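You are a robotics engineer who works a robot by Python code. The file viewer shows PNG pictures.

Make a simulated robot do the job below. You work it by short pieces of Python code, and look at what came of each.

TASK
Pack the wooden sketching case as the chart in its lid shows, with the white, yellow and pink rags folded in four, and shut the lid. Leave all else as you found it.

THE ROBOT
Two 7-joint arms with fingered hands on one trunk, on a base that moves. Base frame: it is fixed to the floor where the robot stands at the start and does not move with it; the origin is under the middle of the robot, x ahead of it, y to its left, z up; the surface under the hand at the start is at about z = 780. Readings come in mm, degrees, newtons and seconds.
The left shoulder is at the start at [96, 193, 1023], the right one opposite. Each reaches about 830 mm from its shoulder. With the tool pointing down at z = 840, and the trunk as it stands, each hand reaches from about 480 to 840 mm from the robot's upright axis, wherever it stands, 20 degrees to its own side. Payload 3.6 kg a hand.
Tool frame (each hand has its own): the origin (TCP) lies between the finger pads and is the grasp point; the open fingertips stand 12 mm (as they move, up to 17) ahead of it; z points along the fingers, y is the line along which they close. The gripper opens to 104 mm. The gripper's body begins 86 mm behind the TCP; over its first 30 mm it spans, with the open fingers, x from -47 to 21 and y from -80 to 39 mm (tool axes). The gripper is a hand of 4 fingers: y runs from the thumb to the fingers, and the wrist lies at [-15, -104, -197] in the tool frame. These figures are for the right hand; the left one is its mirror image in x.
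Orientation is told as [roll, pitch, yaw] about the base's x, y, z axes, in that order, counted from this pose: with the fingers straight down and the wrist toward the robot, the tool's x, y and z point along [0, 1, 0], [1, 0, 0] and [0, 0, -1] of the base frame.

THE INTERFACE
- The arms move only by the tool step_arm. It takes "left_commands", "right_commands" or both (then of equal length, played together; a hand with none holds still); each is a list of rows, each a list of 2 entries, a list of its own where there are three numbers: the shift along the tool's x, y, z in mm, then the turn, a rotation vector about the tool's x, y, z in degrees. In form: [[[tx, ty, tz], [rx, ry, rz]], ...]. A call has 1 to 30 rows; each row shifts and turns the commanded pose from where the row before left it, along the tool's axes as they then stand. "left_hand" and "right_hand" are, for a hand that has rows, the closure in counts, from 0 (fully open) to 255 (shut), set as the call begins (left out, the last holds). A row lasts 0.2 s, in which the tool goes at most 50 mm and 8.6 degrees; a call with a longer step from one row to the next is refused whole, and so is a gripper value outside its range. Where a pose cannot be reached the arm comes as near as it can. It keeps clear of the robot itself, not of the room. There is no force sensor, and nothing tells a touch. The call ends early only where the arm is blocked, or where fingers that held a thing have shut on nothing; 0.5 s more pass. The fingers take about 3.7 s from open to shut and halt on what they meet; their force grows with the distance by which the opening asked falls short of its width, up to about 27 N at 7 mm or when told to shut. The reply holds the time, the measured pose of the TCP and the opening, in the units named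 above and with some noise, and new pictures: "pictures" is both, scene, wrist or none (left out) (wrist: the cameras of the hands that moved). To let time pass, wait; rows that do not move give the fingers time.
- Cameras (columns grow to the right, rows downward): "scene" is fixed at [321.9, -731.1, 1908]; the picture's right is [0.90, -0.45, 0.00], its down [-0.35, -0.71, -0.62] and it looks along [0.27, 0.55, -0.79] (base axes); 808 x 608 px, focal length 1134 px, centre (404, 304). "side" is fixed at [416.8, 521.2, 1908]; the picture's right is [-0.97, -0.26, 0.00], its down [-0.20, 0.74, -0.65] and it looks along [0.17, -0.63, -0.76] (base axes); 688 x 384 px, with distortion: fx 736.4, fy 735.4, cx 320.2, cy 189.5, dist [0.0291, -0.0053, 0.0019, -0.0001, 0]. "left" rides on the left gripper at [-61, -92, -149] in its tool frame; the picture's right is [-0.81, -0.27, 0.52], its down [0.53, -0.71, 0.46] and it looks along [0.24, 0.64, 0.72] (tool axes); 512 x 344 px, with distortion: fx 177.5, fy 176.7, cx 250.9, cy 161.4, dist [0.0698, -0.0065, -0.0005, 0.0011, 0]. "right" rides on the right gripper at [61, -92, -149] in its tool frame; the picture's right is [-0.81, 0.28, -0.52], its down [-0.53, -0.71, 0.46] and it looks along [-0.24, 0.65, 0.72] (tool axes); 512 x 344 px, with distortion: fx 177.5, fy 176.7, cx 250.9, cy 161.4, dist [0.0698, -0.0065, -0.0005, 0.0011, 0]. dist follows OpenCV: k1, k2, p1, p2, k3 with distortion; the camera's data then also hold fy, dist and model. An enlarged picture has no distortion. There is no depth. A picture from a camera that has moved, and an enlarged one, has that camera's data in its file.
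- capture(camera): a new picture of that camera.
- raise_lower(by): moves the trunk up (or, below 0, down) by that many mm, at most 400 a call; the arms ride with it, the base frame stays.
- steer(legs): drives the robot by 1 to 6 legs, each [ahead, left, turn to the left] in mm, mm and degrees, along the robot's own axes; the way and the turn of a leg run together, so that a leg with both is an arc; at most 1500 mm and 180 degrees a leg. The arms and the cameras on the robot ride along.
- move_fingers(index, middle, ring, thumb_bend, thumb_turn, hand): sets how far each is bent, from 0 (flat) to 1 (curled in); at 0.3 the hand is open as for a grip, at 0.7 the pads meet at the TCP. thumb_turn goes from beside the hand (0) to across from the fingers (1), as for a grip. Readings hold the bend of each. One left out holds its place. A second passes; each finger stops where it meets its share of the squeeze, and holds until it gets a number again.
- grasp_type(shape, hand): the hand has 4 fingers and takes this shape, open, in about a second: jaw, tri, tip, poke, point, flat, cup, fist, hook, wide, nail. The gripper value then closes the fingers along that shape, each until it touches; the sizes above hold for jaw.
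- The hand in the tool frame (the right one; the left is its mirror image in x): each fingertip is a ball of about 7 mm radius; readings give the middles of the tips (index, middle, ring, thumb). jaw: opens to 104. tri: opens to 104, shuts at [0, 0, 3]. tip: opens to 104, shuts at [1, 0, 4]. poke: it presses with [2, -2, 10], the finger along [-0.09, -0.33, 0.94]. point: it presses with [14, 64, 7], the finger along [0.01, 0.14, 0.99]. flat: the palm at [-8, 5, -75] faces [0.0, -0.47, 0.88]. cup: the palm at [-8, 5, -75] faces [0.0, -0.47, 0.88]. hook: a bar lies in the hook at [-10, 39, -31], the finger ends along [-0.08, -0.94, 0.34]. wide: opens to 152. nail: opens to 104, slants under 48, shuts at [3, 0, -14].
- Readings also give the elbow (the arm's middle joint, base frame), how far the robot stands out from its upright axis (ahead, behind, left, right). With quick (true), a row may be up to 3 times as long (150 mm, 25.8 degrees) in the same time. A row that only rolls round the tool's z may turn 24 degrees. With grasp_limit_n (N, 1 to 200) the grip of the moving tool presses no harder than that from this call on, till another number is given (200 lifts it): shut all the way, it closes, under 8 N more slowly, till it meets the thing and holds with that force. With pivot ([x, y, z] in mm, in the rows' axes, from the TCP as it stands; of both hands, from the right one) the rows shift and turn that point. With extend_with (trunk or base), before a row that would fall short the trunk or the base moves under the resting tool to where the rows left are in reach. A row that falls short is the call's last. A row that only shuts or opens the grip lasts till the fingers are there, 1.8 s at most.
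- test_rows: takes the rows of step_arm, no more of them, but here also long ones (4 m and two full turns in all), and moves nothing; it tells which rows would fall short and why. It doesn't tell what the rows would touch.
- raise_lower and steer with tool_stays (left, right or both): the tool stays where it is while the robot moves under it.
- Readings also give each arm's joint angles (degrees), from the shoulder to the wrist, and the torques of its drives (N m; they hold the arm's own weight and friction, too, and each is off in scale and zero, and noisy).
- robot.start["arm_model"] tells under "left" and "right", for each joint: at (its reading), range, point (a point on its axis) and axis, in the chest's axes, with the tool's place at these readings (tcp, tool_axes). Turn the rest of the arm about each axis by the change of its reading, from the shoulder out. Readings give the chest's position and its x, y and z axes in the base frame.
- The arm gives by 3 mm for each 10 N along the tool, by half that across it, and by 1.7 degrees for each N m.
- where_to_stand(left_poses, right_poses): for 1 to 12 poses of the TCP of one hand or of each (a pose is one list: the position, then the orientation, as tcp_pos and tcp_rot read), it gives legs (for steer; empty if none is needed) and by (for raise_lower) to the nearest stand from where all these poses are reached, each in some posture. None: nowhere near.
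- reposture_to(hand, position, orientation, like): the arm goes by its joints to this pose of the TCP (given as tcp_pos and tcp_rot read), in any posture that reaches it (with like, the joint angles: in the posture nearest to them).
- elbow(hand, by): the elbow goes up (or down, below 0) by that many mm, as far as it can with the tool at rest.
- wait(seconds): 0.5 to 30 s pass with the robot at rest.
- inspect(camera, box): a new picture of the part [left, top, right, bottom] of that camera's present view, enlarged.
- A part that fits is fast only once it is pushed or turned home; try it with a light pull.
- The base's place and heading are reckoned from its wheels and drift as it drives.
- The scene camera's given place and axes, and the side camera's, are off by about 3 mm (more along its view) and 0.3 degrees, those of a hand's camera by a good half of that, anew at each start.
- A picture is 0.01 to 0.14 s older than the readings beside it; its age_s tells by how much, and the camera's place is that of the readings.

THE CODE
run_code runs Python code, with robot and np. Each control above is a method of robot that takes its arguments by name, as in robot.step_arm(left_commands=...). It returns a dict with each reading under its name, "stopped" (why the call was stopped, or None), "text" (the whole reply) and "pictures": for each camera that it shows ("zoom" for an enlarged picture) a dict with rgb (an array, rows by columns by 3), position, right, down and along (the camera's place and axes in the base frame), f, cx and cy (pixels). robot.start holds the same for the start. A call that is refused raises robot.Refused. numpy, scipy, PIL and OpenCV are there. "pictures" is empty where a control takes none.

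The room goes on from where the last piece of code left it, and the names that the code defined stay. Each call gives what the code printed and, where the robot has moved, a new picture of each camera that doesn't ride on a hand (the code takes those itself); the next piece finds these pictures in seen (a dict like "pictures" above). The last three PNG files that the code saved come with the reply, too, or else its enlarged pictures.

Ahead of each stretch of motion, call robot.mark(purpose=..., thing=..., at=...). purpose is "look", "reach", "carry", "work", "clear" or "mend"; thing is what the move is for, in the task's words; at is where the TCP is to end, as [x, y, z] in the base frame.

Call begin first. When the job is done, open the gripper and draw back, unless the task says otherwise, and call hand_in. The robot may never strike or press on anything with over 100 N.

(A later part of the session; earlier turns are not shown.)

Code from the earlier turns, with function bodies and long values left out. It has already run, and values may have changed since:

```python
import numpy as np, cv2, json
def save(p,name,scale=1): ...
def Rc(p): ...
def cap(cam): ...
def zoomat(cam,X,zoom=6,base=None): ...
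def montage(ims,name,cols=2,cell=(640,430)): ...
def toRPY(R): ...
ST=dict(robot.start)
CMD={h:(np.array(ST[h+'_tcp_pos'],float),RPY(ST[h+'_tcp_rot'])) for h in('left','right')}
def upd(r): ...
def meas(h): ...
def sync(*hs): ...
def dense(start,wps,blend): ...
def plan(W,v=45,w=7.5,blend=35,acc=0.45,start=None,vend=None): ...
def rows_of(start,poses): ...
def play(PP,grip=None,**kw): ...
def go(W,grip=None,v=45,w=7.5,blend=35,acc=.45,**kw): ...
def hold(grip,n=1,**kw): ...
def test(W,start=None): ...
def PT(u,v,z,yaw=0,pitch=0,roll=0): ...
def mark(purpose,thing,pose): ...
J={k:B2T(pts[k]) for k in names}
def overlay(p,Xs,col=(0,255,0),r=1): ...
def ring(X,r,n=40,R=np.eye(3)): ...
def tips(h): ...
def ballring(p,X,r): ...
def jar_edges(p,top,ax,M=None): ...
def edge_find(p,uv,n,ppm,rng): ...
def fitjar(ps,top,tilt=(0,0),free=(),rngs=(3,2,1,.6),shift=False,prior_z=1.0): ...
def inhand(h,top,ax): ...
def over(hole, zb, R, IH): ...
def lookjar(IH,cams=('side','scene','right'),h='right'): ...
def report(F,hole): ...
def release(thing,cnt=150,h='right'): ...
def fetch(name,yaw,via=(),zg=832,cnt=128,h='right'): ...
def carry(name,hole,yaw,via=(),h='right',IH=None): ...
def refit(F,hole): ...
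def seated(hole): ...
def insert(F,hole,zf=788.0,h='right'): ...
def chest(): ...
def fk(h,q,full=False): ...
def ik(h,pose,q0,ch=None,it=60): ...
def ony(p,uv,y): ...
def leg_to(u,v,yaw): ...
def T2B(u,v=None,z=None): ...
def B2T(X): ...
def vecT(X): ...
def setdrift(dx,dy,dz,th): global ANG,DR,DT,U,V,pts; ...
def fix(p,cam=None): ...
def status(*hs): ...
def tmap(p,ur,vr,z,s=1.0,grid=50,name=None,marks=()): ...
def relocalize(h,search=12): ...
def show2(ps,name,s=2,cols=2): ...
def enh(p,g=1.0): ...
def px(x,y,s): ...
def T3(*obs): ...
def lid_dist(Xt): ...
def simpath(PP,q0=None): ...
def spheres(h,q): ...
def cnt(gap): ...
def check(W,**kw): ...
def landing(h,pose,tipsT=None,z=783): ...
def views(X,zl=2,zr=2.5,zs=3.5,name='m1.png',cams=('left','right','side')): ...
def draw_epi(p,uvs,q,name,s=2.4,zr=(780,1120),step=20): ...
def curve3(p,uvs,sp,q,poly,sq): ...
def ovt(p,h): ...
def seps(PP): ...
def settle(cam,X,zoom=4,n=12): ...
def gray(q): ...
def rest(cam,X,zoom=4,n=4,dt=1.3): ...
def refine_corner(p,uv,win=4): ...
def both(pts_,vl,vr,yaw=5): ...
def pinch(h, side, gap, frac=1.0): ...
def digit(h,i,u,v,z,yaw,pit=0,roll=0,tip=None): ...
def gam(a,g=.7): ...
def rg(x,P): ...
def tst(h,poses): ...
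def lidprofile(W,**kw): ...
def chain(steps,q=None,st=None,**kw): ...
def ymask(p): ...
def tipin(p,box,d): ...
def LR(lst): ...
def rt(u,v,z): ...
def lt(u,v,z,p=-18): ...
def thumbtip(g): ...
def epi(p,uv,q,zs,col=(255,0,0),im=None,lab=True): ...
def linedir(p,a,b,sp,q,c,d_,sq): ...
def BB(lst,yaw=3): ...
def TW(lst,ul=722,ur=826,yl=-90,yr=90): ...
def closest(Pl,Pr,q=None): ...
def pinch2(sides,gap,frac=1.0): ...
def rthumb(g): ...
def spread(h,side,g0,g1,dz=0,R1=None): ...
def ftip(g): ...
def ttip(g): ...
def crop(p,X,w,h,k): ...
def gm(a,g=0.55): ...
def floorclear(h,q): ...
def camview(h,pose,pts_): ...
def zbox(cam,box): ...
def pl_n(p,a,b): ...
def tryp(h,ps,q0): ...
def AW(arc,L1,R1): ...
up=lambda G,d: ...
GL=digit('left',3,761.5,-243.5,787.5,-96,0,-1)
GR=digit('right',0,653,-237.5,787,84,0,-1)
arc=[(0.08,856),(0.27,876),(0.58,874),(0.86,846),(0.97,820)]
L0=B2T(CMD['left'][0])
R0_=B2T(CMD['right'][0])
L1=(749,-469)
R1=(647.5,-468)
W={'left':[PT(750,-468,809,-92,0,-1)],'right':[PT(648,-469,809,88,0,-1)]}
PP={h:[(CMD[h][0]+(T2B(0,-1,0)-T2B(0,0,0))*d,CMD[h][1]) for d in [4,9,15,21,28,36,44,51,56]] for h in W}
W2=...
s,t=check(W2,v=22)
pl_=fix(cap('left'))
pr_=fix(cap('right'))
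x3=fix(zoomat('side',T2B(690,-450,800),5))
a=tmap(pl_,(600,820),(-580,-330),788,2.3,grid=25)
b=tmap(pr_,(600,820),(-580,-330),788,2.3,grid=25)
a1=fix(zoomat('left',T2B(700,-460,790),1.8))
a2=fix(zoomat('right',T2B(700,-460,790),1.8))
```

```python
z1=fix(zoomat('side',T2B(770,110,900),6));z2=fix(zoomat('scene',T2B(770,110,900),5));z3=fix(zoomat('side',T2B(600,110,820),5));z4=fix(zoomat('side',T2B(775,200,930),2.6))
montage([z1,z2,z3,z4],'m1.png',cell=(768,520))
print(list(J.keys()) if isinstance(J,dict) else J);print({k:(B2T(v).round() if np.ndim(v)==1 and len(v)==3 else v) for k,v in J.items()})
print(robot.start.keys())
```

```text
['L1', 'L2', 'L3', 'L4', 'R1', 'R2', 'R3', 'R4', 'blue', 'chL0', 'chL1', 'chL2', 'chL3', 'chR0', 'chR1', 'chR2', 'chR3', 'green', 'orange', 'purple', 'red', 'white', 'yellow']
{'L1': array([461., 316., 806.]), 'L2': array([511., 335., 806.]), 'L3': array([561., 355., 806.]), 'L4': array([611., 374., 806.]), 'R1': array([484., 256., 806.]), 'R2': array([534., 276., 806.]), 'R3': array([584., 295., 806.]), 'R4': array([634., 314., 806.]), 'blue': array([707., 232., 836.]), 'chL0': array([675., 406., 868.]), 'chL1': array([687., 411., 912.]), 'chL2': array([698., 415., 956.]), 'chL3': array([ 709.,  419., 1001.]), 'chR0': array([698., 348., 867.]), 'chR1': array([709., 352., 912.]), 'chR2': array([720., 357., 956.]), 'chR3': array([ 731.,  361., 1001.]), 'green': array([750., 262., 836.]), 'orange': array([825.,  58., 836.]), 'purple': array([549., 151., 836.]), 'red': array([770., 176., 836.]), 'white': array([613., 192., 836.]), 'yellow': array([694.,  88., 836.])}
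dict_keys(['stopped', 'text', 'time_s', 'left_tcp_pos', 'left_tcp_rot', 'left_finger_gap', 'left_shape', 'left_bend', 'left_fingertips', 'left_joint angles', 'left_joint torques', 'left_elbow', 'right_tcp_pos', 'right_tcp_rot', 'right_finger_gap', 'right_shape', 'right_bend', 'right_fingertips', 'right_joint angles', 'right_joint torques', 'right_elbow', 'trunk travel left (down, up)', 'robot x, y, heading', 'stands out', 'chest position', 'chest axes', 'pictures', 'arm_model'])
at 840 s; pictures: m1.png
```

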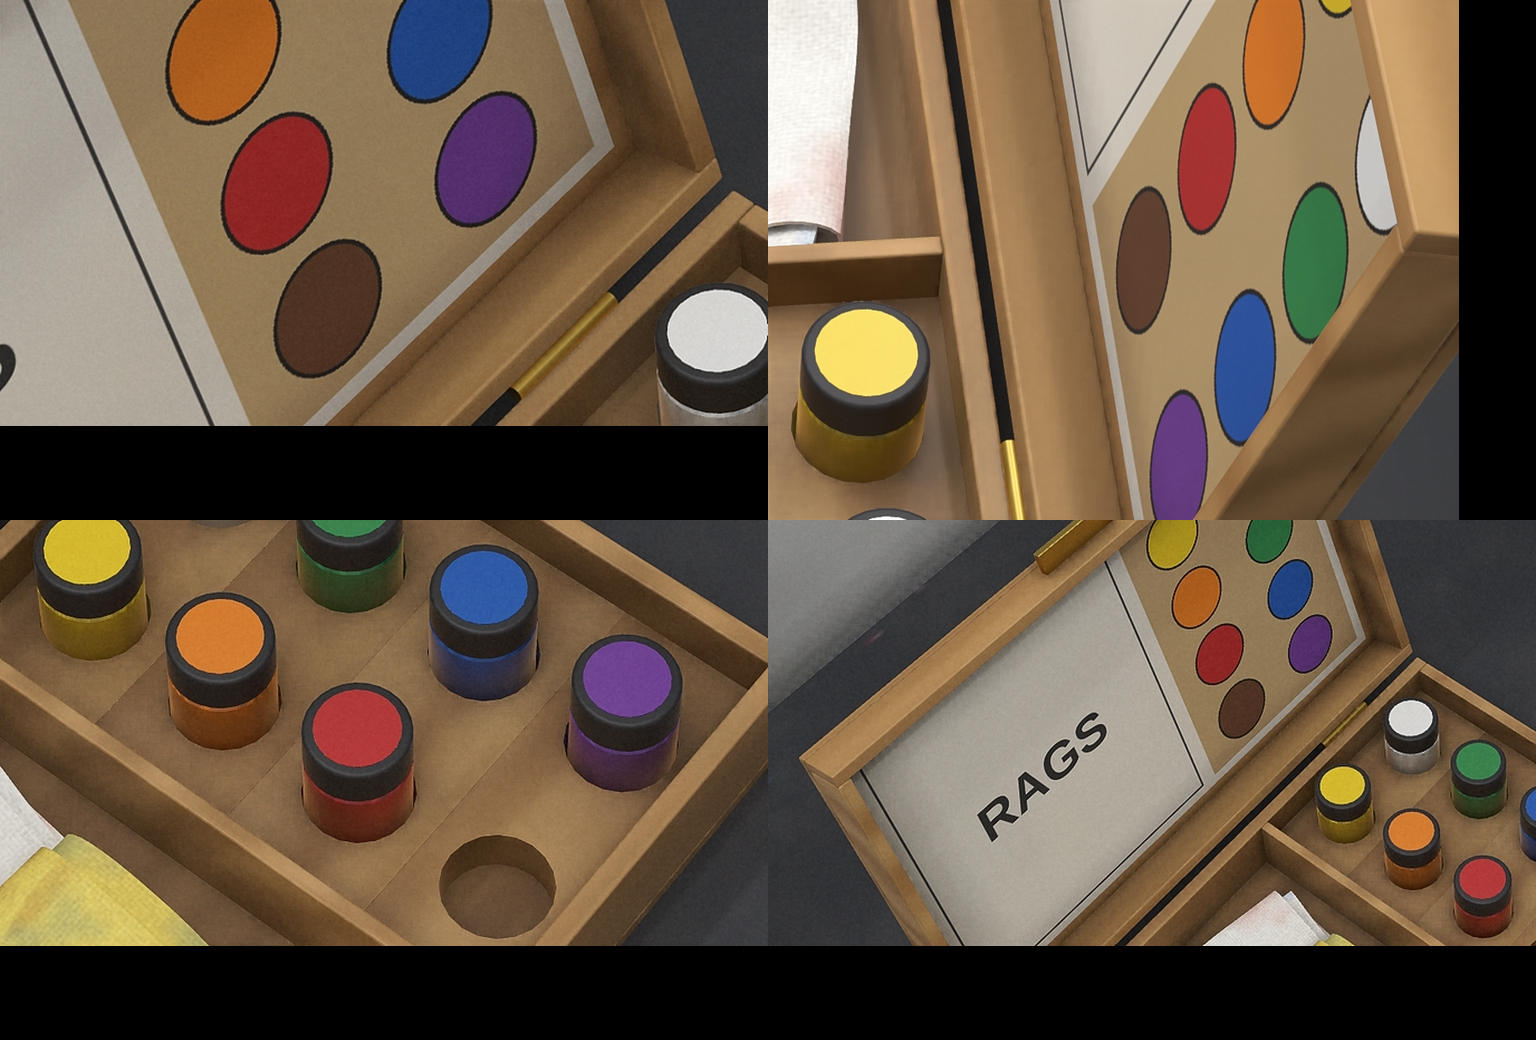

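```python
sp=robot.start['pictures'];print(sp.keys())
save(sp['scene'],'m1.png',1.6);save(sp['side'],'m2.png',1.9)
montage([sp['left'],sp['right']],'m3.png',cell=(768,520))
print(robot.start['text'][:1500])
```

```text
dict_keys(['scene', 'right', 'left', 'side'])
time_s: 0.0
left_tcp_pos: [567.6, 151.0, 1059.9]
left_tcp_rot: [-0.1, 0.0, 0.0]
left_finger_gap: 103.7
left_shape: jaw
left_bend: [0.3, 0.3, 0.3, 0.3, 0.97]
left_fingertips: [[-6.0, 57.6, 3.3], [10.8, 59.4, 4.1], [28.1, 60.3, -0.6], [-0.2, -58.3, 1.6]]
left_joint angles: [145.5, 41.7, -71.1, 98.5, 77.5, -98.3, 53.7]
left_joint torques: [15.11, -0.23, 5.45, -1.91, -0.3, 0.52, 0.21]
left_elbow: [331.0, 380.0, 1113.0]
right_tcp_pos: [394.1, -282.1, 1094.4]
right_tcp_rot: [0.0, 0.0, 0.0]
right_finger_gap: 103.7
right_shape: jaw
right_bend: [0.3, 0.3, 0.3, 0.3, 0.97]
right_fingertips: [[6.3, 57.9, 3.7], [-10.3, 58.8, 3.4], [-28.0, 58.2, -0.3], [-0.3, -59.6, 1.6]]
right_joint angles: [53.4, 118.9, 25.6, 120.9, 114.8, -78.6, 39.9]
right_joint torques: [2.72, 6.33, 4.3, -5.89, -0.49, 0.79, -0.03]
right_elbow: [75.0, -460.0, 1186.0]
trunk travel left (down, up): [-250.0, 286.0]
robot x, y, heading: [1.7, 0.6, -0.3]
stands out: [640.0, 290.0, 450.0, 540.0]
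chest position: [79.9, 0.0, 1034.9]
chest axes: [[0.8014, 0.0, -0.5981], [0.0, 1.0, 0.0], [0.5981, 0.0, 0.8014]]
at 840 s; pictures: m1.png, m2.png, m3.png
```

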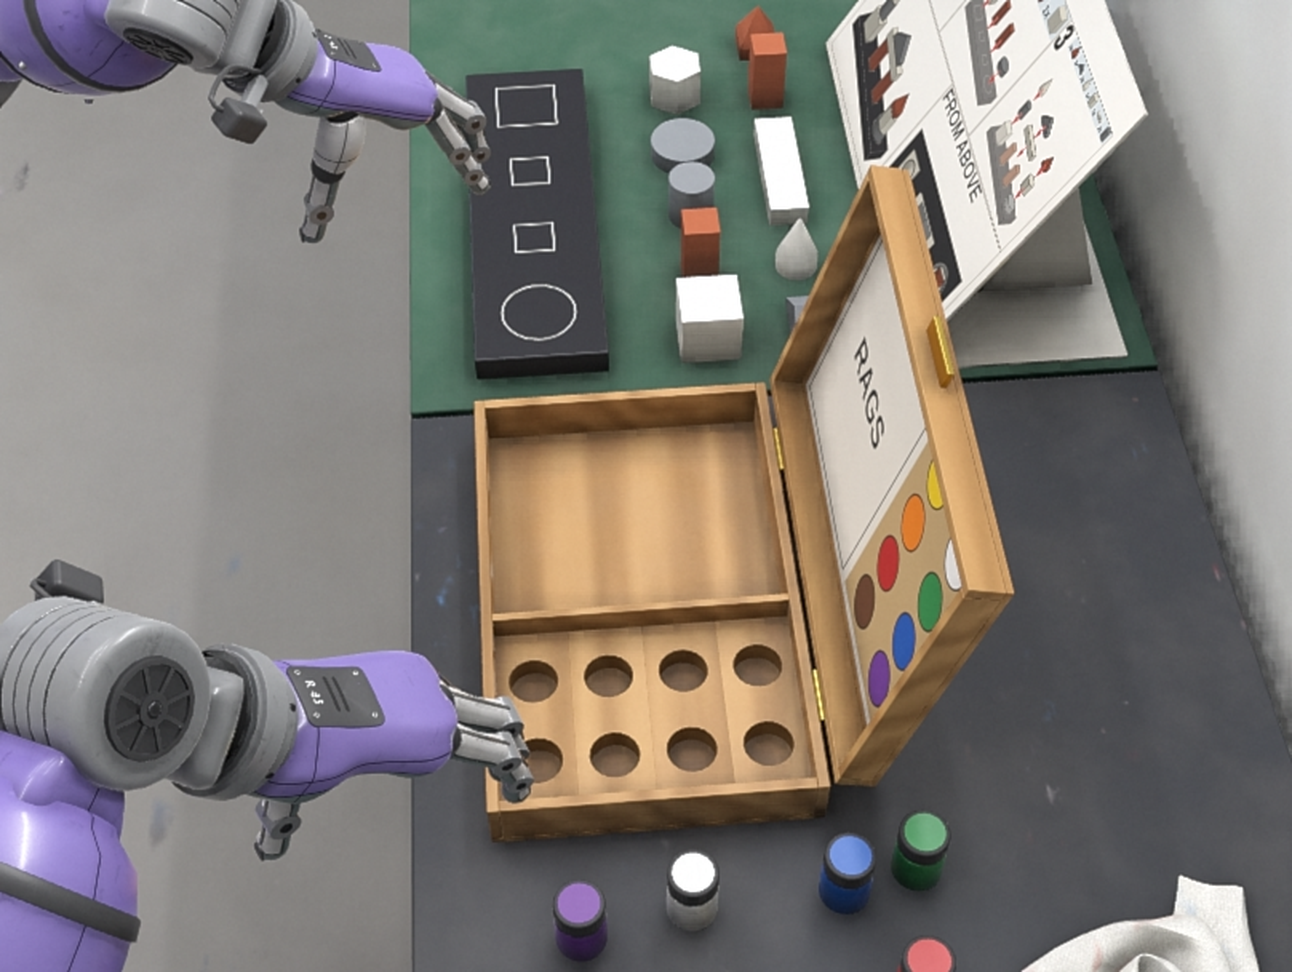

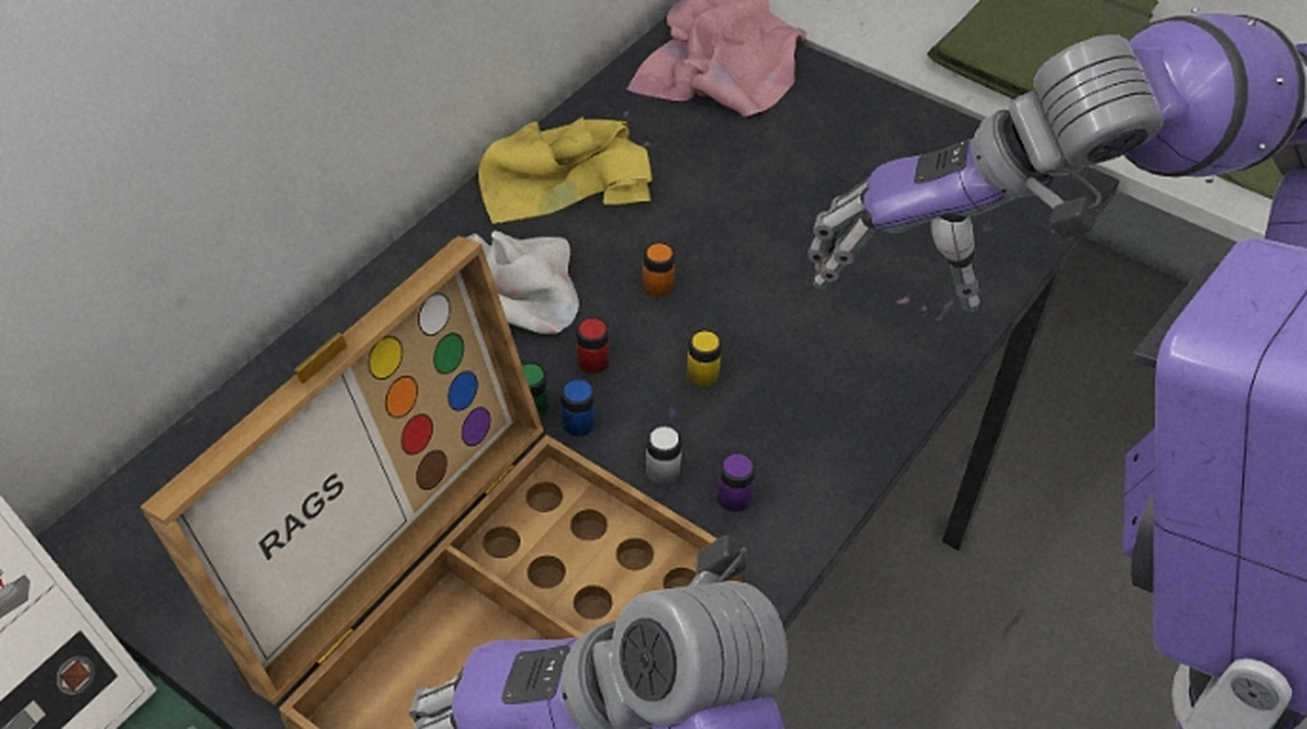

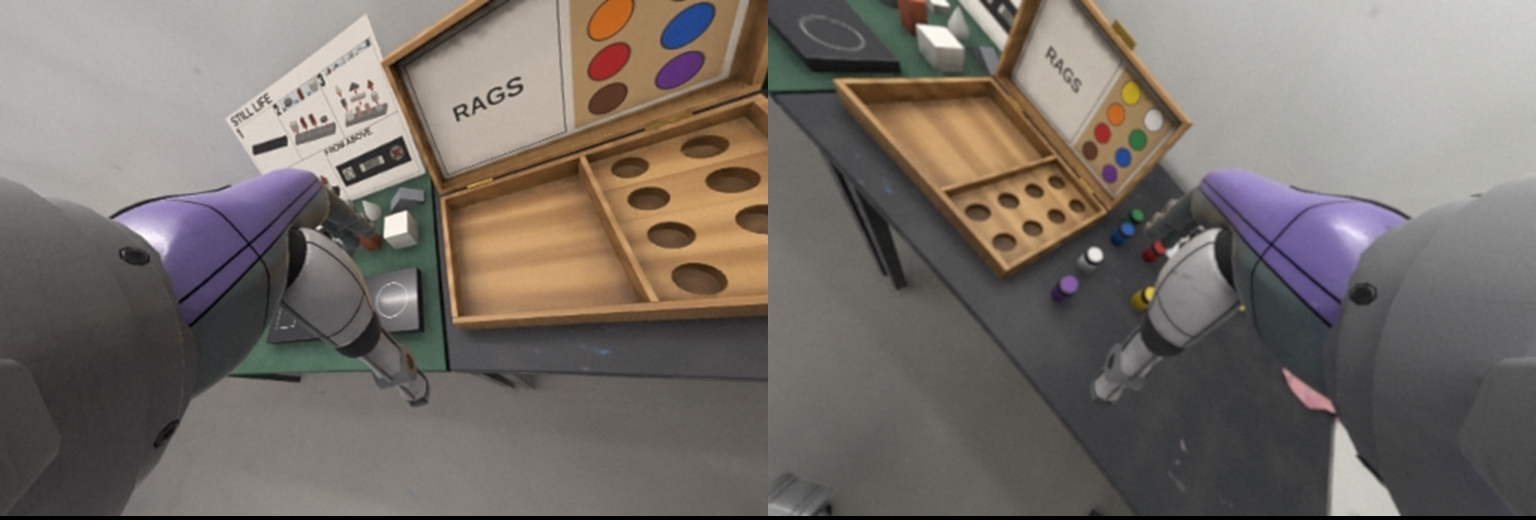

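```python
PR0=PT(695,-424,792.5,48,0,0);PR1=PT(727,-352,792.5,-4,0,0)
Wa={'left':[PT(745,-330,905,-45,0,0),PT(735,-200,905,-5,0,0),PT(730,-165,905,12,0,0)],'right':[PT(660,-505,880,62,0,0),PT(690,-432,845,50,0,0),up(PR0,14)]}
Wb={'right':[PR0]};Wc={'right':[PR1]}
GL=PT(742,-338,792,40,0,0)
Wd={'right':[up(PR1,45),PT(700,-470,885,0,0,0),PT(670,-570,905,5,0,0)],'left':[PT(730,-168,905,12,0,0),PT(738,-250,875,28,0,0),up(GL,20)]}
chain([('a',Wa),('b',Wb),('c',Wc),('d',Wd)]);s,t=check(Wa,v=36)
```

```text
a {'ik': 0, 'lid': 131, 'arms': 63, 'wall': 271, 'q': {'left': array([ 151.,   41., -102.,  121.,   70.,  -85.,   92.]), 'right': array([-33., 117.,  62., 123.,  84., -40.,  14.])}, 'elb': {'left': array([ 532.,  102., 1122.]), 'right': array([ 461., -733., 1069.])}}
b {'ik': 0, 'lid': 397, 'arms': 198, 'wall': 322, 'q': {'right': array([-35., 118.,  61., 122.,  81., -39.,  15.])}, 'elb': {'right': array([ 464., -732., 1064.])}}
c {'ik': 0, 'lid': 300, 'arms': 66, 'wall': 294, 'q': {'right': array([-41., 143.,  70., 122.,  53., -76.,  98.])}, 'elb': {'right': array([ 563., -632., 1070.])}}
d {'ik': 0, 'lid': 131, 'arms': 26, 'wall': 289, 'q': {'right': array([-22.,  95.,  74., 130.,  78., -72.,  43.]), 'left': array([ 138.,   -1., -105.,   88.,   73.,  -98.,  128.])}, 'elb': {'right': array([ 350., -777., 1045.]), 'left': array([ 605., -116., 1077.])}}
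{'ik': 0, 'lid': 131, 'arms': 63, 'wall': 271, 'q': {'left': array([ 151.,   41., -102.,  121.,   70.,  -85.,   92.]), 'right': array([-33., 117.,  62., 123.,  84., -40.,  14.])}, 'elb': {'left': array([ 532.,  102., 1122.]), 'right': array([ 461., -733., 1069.])}} every row is in reach
at 840 s; pictures: scene, side
```

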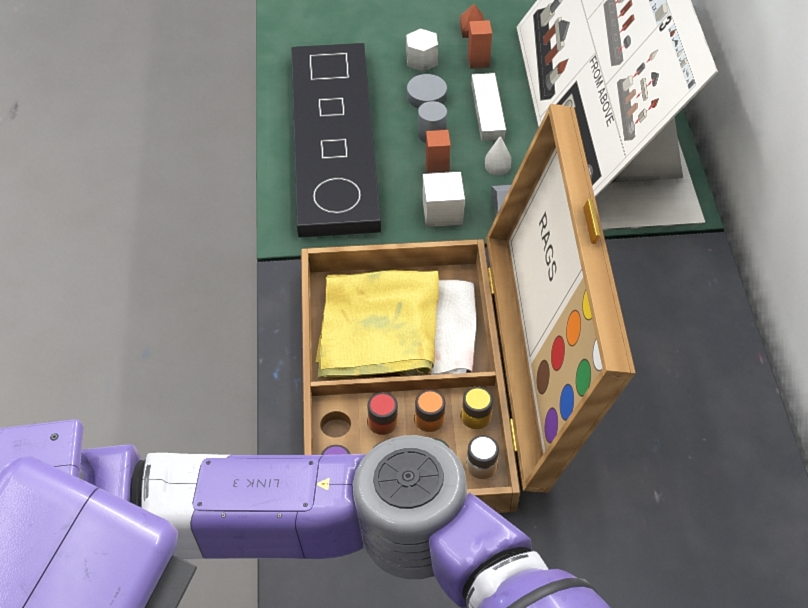

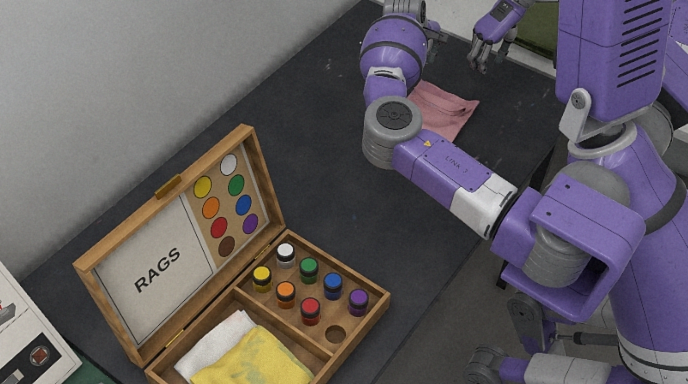

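```python
PR0=PT(695,-425,793,58,0,0);PR1=PT(725,-354,793,6,0,0)
Wa={'left':[PT(745,-330,905,-45,0,0),PT(735,-200,905,-5,0,0),PT(730,-165,905,12,0,0)],'right':[PT(660,-505,880,64,0,0),PT(690,-432,845,59,0,0),up(PR0,16)]}
s,t=check(Wa,v=36)
if 'every row' in t and s['ik']<1:
    mark('reach','pink rag',PR0)
    go(Wa,{'right':cnt(44),'left':cnt(36)},v=36)
    go({'right':[PR0]},v=9)
    print(B2T(tips('right')).round(1).tolist())
    s,t=check({'right':[PR1]},v=10,w=5.5)
    if 'every row' in t:
        mark('work','pink rag',PR1)
        go({'right':[PR1]},v=10,w=5.5);status()
        print(B2T(tips('right')).round(1).tolist())
pl_=fix(cap('left'));pr_=fix(cap('right'))
a=tmap(pl_,(580,840),(-520,-240),788,2,grid=25);b=tmap(pr_,(580,840),(-520,-240),788,2,grid=25)
a1=fix(zoomat('left',T2B(705,-380,790),1.8));a2=fix(zoomat('right',T2B(705,-380,790),1.5))
montage([enh(a1),enh(a2),a,b],'m1.png',cell=(768,520))
```

```text
{'ik': 0, 'lid': 131, 'arms': 63, 'wall': 271, 'q': {'left': array([ 151.,   41., -102.,  121.,   70.,  -85.,   92.]), 'right': array([-34., 118.,  63., 119.,  97., -40.,  -6.])}, 'elb': {'left': array([ 532.,  102., 1122.]), 'right': array([ 463., -732., 1068.])}} every row is in reach
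[[703.4, -394.5, 791.3], [718.3, -403.2, 791.2], [712.7, -443.0, 851.5], [679.3, -449.6, 791.5]]
{'ik': 0, 'lid': 322, 'arms': 82, 'wall': 294, 'q': {'right': array([-41., 139.,  70., 123.,  52., -69.,  88.])}, 'elb': {'right': array([ 551., -650., 1066.])}} every row is in reach
left T [ 727.6 -166.4  905.7] rpy [-0.2 -0.4 12. ] err [-2.4 -1.4  0.7] [-0.3 -0.4 -0. ] gap 36.3 q [151.1, 41.2, -101.7, 121.6, 70.4, -85.2, 93.0] elb [ 531.  102. 1120.]
right T [ 724.9 -353.3  795.3] rpy [ 0.  -0.4  6.1] err [-0.1  0.7  2.3] [-0.1 -0.4  0.1] gap 43.7 q [-41.8, 139.0, 71.1, 123.8, 52.2, -69.9, 87.2] elb [ 551. -651. 1062.]
t 847.6 stopped None
[[752.9, -341.4, 791.6], [755.3, -358.6, 791.5], [720.4, -378.7, 851.8], [694.7, -356.4, 791.7]]
at 848 s; pictures: scene, side, m1.png
```

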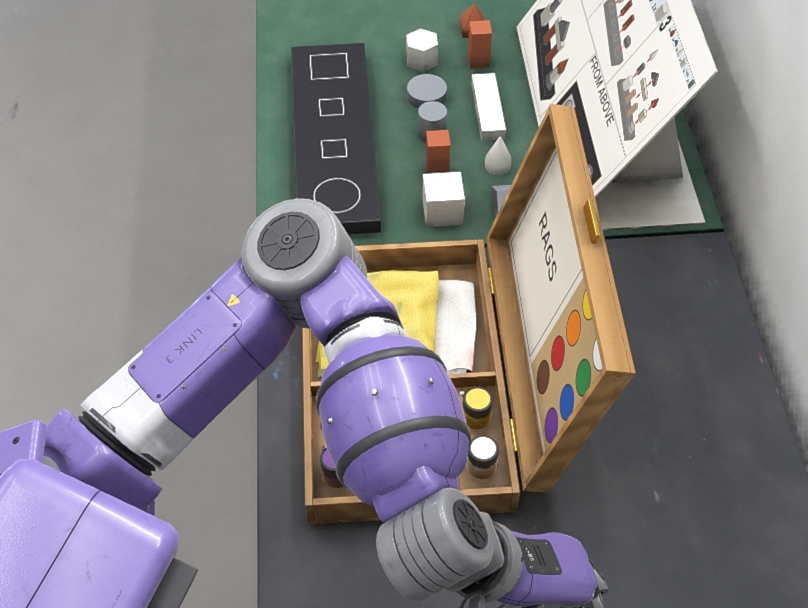

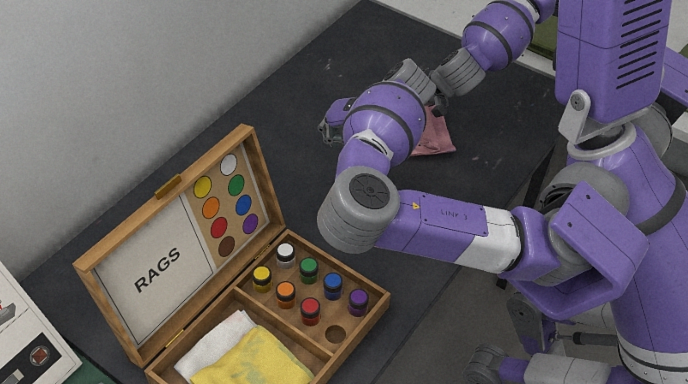

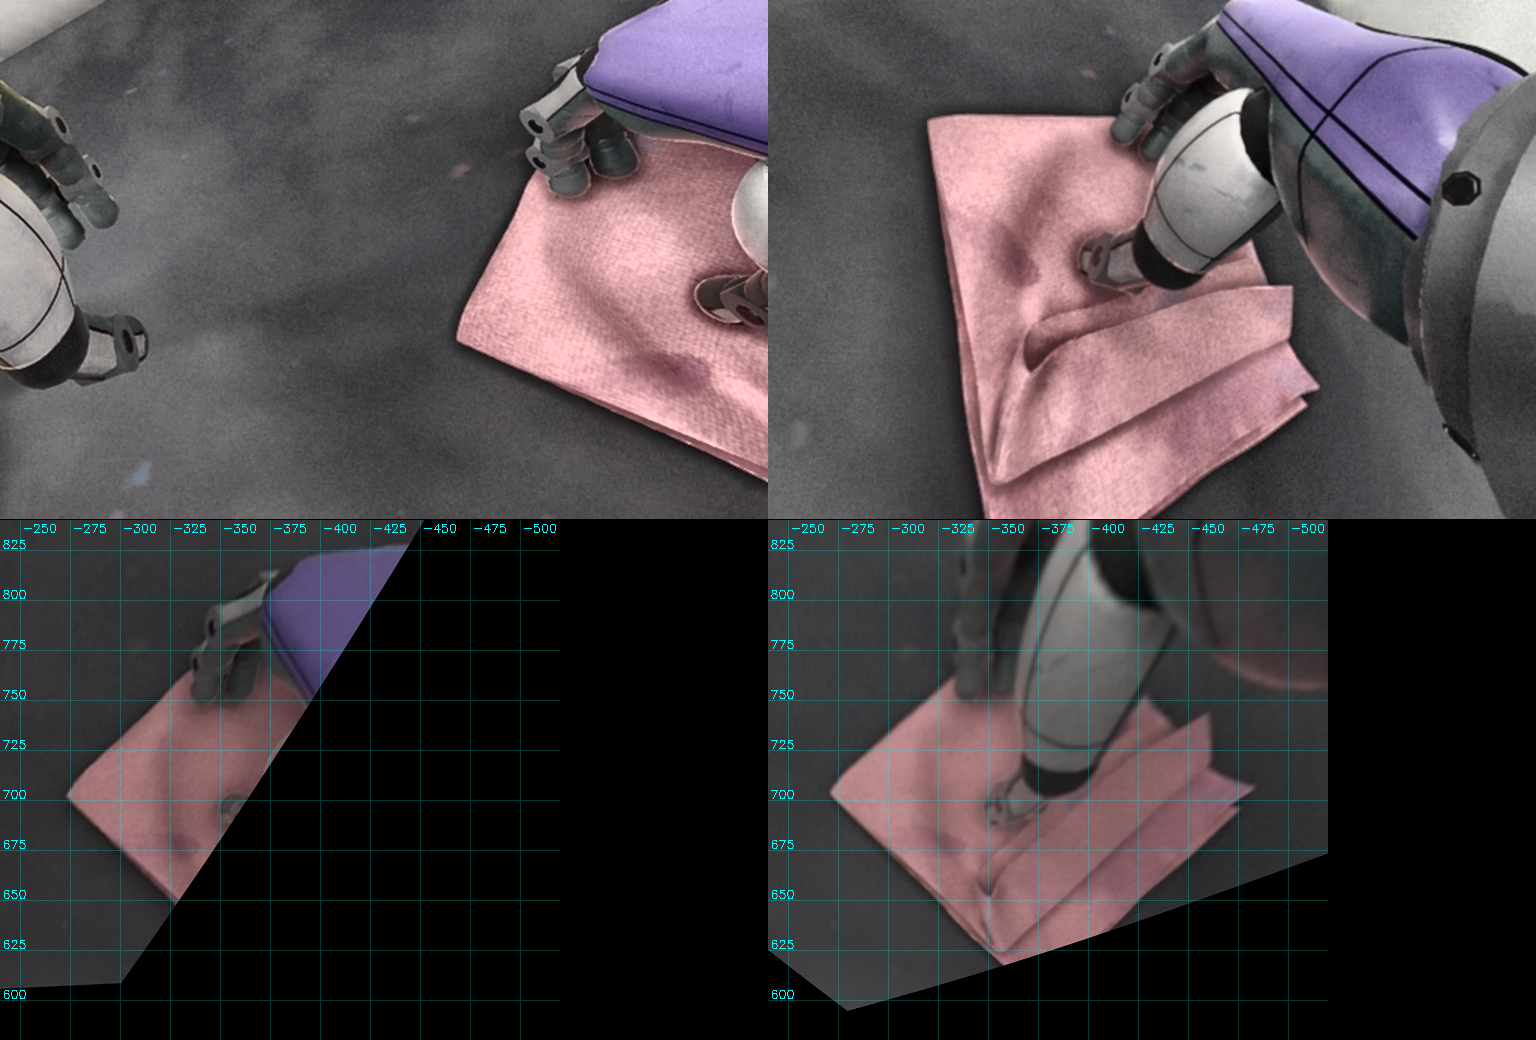

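```python
GL=PT(733,-345,792.5,43,0,0)
Wd={'right':[up(PR1,50),PT(700,-470,885,8,0,0),PT(670,-590,905,10,0,0),PT(665,-605,910,10,0,0)],'left':[PT(730,-166,905,13,0,0),PT(732,-190,900,18,0,0),PT(735,-290,865,35,0,0),up(GL,22)]}
s,t=check(Wd,v=36)
if 'every row' in t and s['ik']<1 and s['arms']>25:
    mark('reach','pink rag',GL)
    go(Wd,v=36);status()
print(B2T(tips('left')).round(1).tolist())
pl_=fix(cap('left'));pr_=fix(cap('right'))
a1=fix(zoomat('left',T2B(720,-360,790),1.6));a2=fix(zoomat('right',T2B(720,-360,790),2.2))
a=tmap(a1,(580,840),(-520,-240),790,2,grid=25);b=tmap(a2,(580,840),(-520,-240),790,2,grid=25)
montage([enh(a1),enh(a2),a,b],'m1.png',cell=(768,520))
```

```text
{'ik': 0, 'lid': 131, 'arms': 52, 'wall': 292, 'q': {'right': array([-22.,  89.,  77., 126.,  84., -72.,  27.]), 'left': array([ 139.,   -3., -105.,   88.,   75., -100.,  131.])}, 'elb': {'right': array([ 326., -781., 1028.]), 'left': array([ 604., -126., 1078.])}} every row is in reach
left T [ 730.7 -346.   815.3] rpy [ 0.1 -0.3 42.7] err [-2.3 -1.   0.8] [ 0.2 -0.2 -0.3] gap 36.3 q [137.2, -3.0, -103.8, 87.7, 73.5, -101.3, 131.1] elb [ 605. -126. 1074.]
right T [ 664.4 -604.4  909. ] rpy [ 0.1 -0.4 10. ] err [-0.6  0.6 -1. ] [ 0.  -0.4 -0. ] gap 43.7 q [-21.0, 88.8, 75.0, 126.3, 83.2, -70.7, 27.5] elb [ 323. -781. 1030.]
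t 850.7 stopped None
[[755.3, -335.6, 811.8], [742.7, -322.1, 811.4], [708.7, -332.0, 871.3], [711.9, -363.0, 812.4]]
at 851 s; pictures: scene, side, m1.png
```

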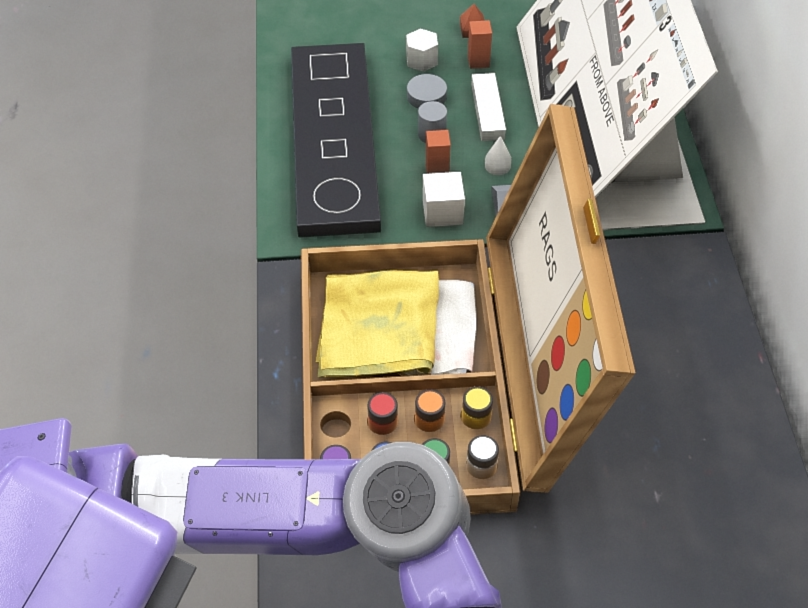

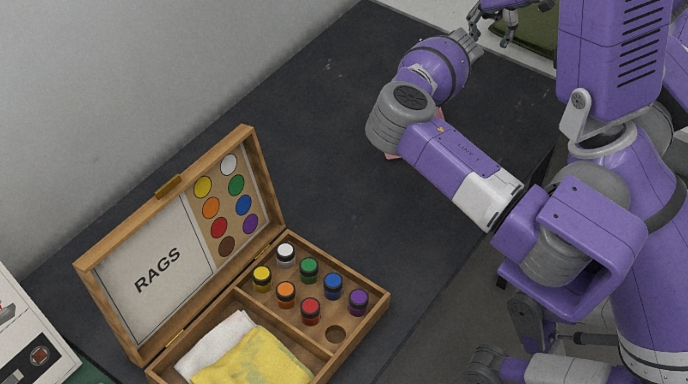

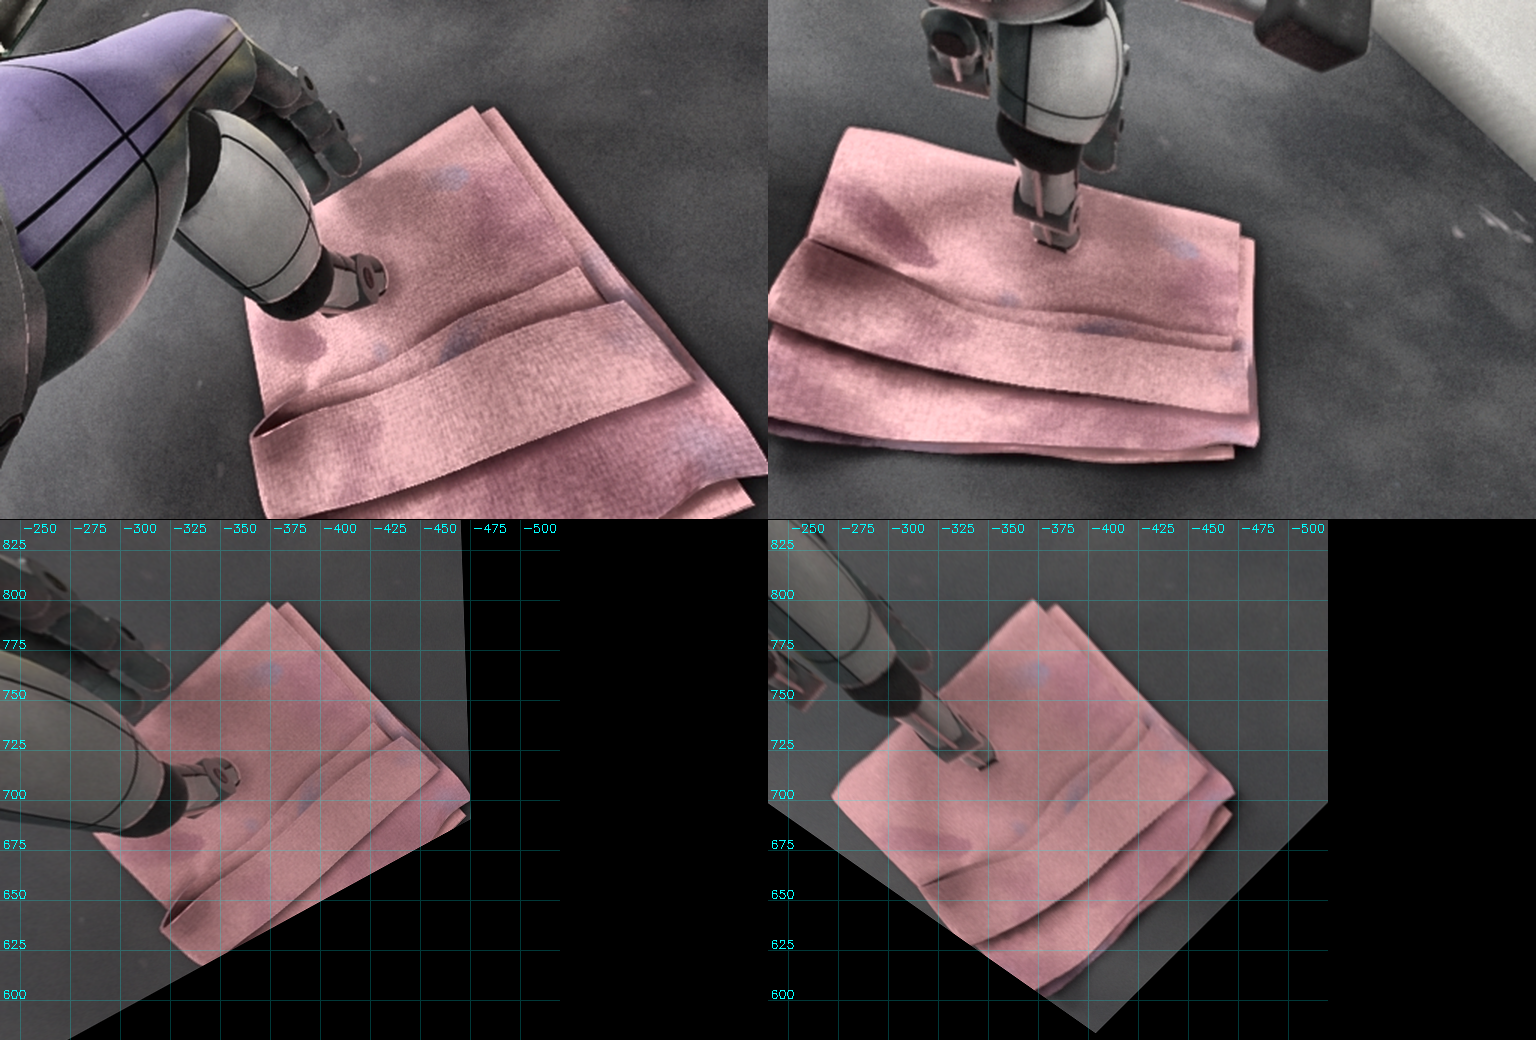

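```python
GL=PT(731.5,-346.5,792,43,0,0)
go({'left':[GL]},v=10);print(B2T(tips('left')).round(1).tolist())
pinch('left',-1,36);print(np.array(ST['left_fingertips']).round(1).tolist())
L0=B2T(CMD['left'][0]);print(L0)
Wl=[PT(L0[0]-6,L0[1]-6,835,43,0,0),PT(695,-362,895,40,-3,0),PT(700,-335,945,32,-6,0)]
s,t=check({'left':Wl},v=18)
mark('carry','pink rag',PT(660,271,820))
go({'left':Wl},v=18);status('left')
a1=fix(zoomat('left',T2B(690,-345,870),1.6));a2=fix(zoomat('right',T2B(690,-345,870),2.0));x3=fix(zoomat('side',T2B(690,-345,870),4))
montage([enh(a1),enh(a2),x3],'m1.png',cell=(768,520))
```

```text
[[754.7, -336.7, 791.5], [741.6, -323.2, 791.5], [707.8, -333.5, 850.9], [710.6, -365.5, 791.9]]
[[-9.9, 5.5, 5.2], [9.9, 5.4, 2.6], [25.0, -8.1, -58.8], [0.7, -10.4, 4.1]]
[ 718.33563337 -358.77597048  792.        ]
{'ik': 0, 'lid': 177, 'arms': 74, 'wall': 315, 'q': {'left': array([ 147.,    2.,  -91.,   99.,   75., -113.,  122.])}, 'elb': {'left': array([ 591.,  -99., 1135.])}} every row is in reach
left T [ 697.7 -336.1  945.6] rpy [ 0.2 -6.1 31.9] err [-2.3 -1.1  0.6] [ 0.2 -0.1 -0.1] gap 0.0 q [153.2, 1.7, -95.7, 99.4, 80.5, -107.0, 123.3] elb [ 579. -102. 1161.]
t 857.0 stopped None
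at 860 s; pictures: scene, side, m1.png
```

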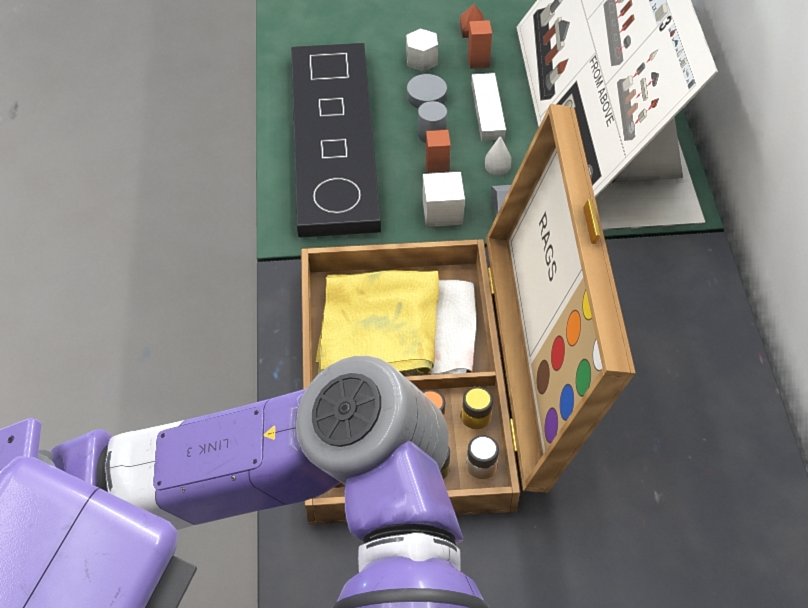

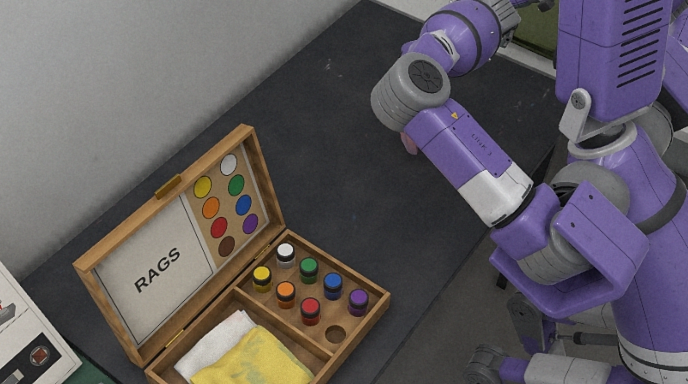

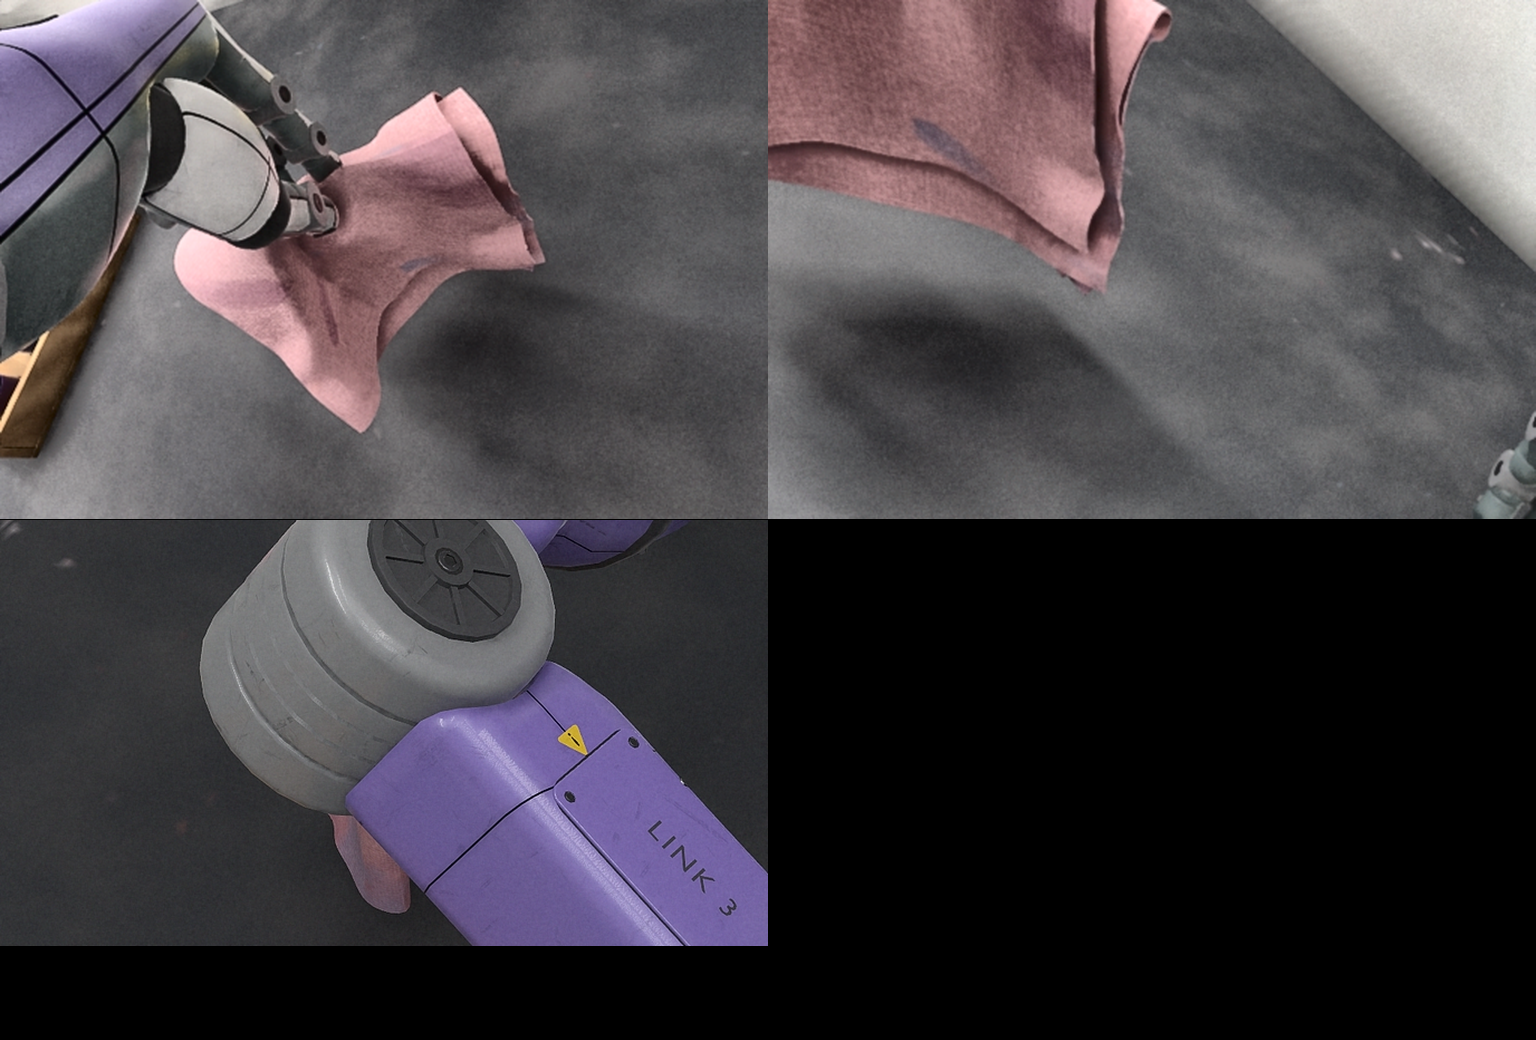

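```python
z1=fix(zoomat('scene',T2B(625,275,800),3.6));z2=fix(zoomat('side',T2B(640,250,800),3.5))
a=tmap(z1,(490,760),(150,390),800,2.0,grid=25);b=tmap(z2,(490,760),(150,390),800,2.0,grid=25)
r0=fix(zoomat('right',T2B(690,-345,900),1.3))
montage([z1,z2,a,b],'m1.png',cell=(768,540))
save(enh(r0),'m2.png',1.5)
```

```text
at 866 s; pictures: m1.png, m2.png
```

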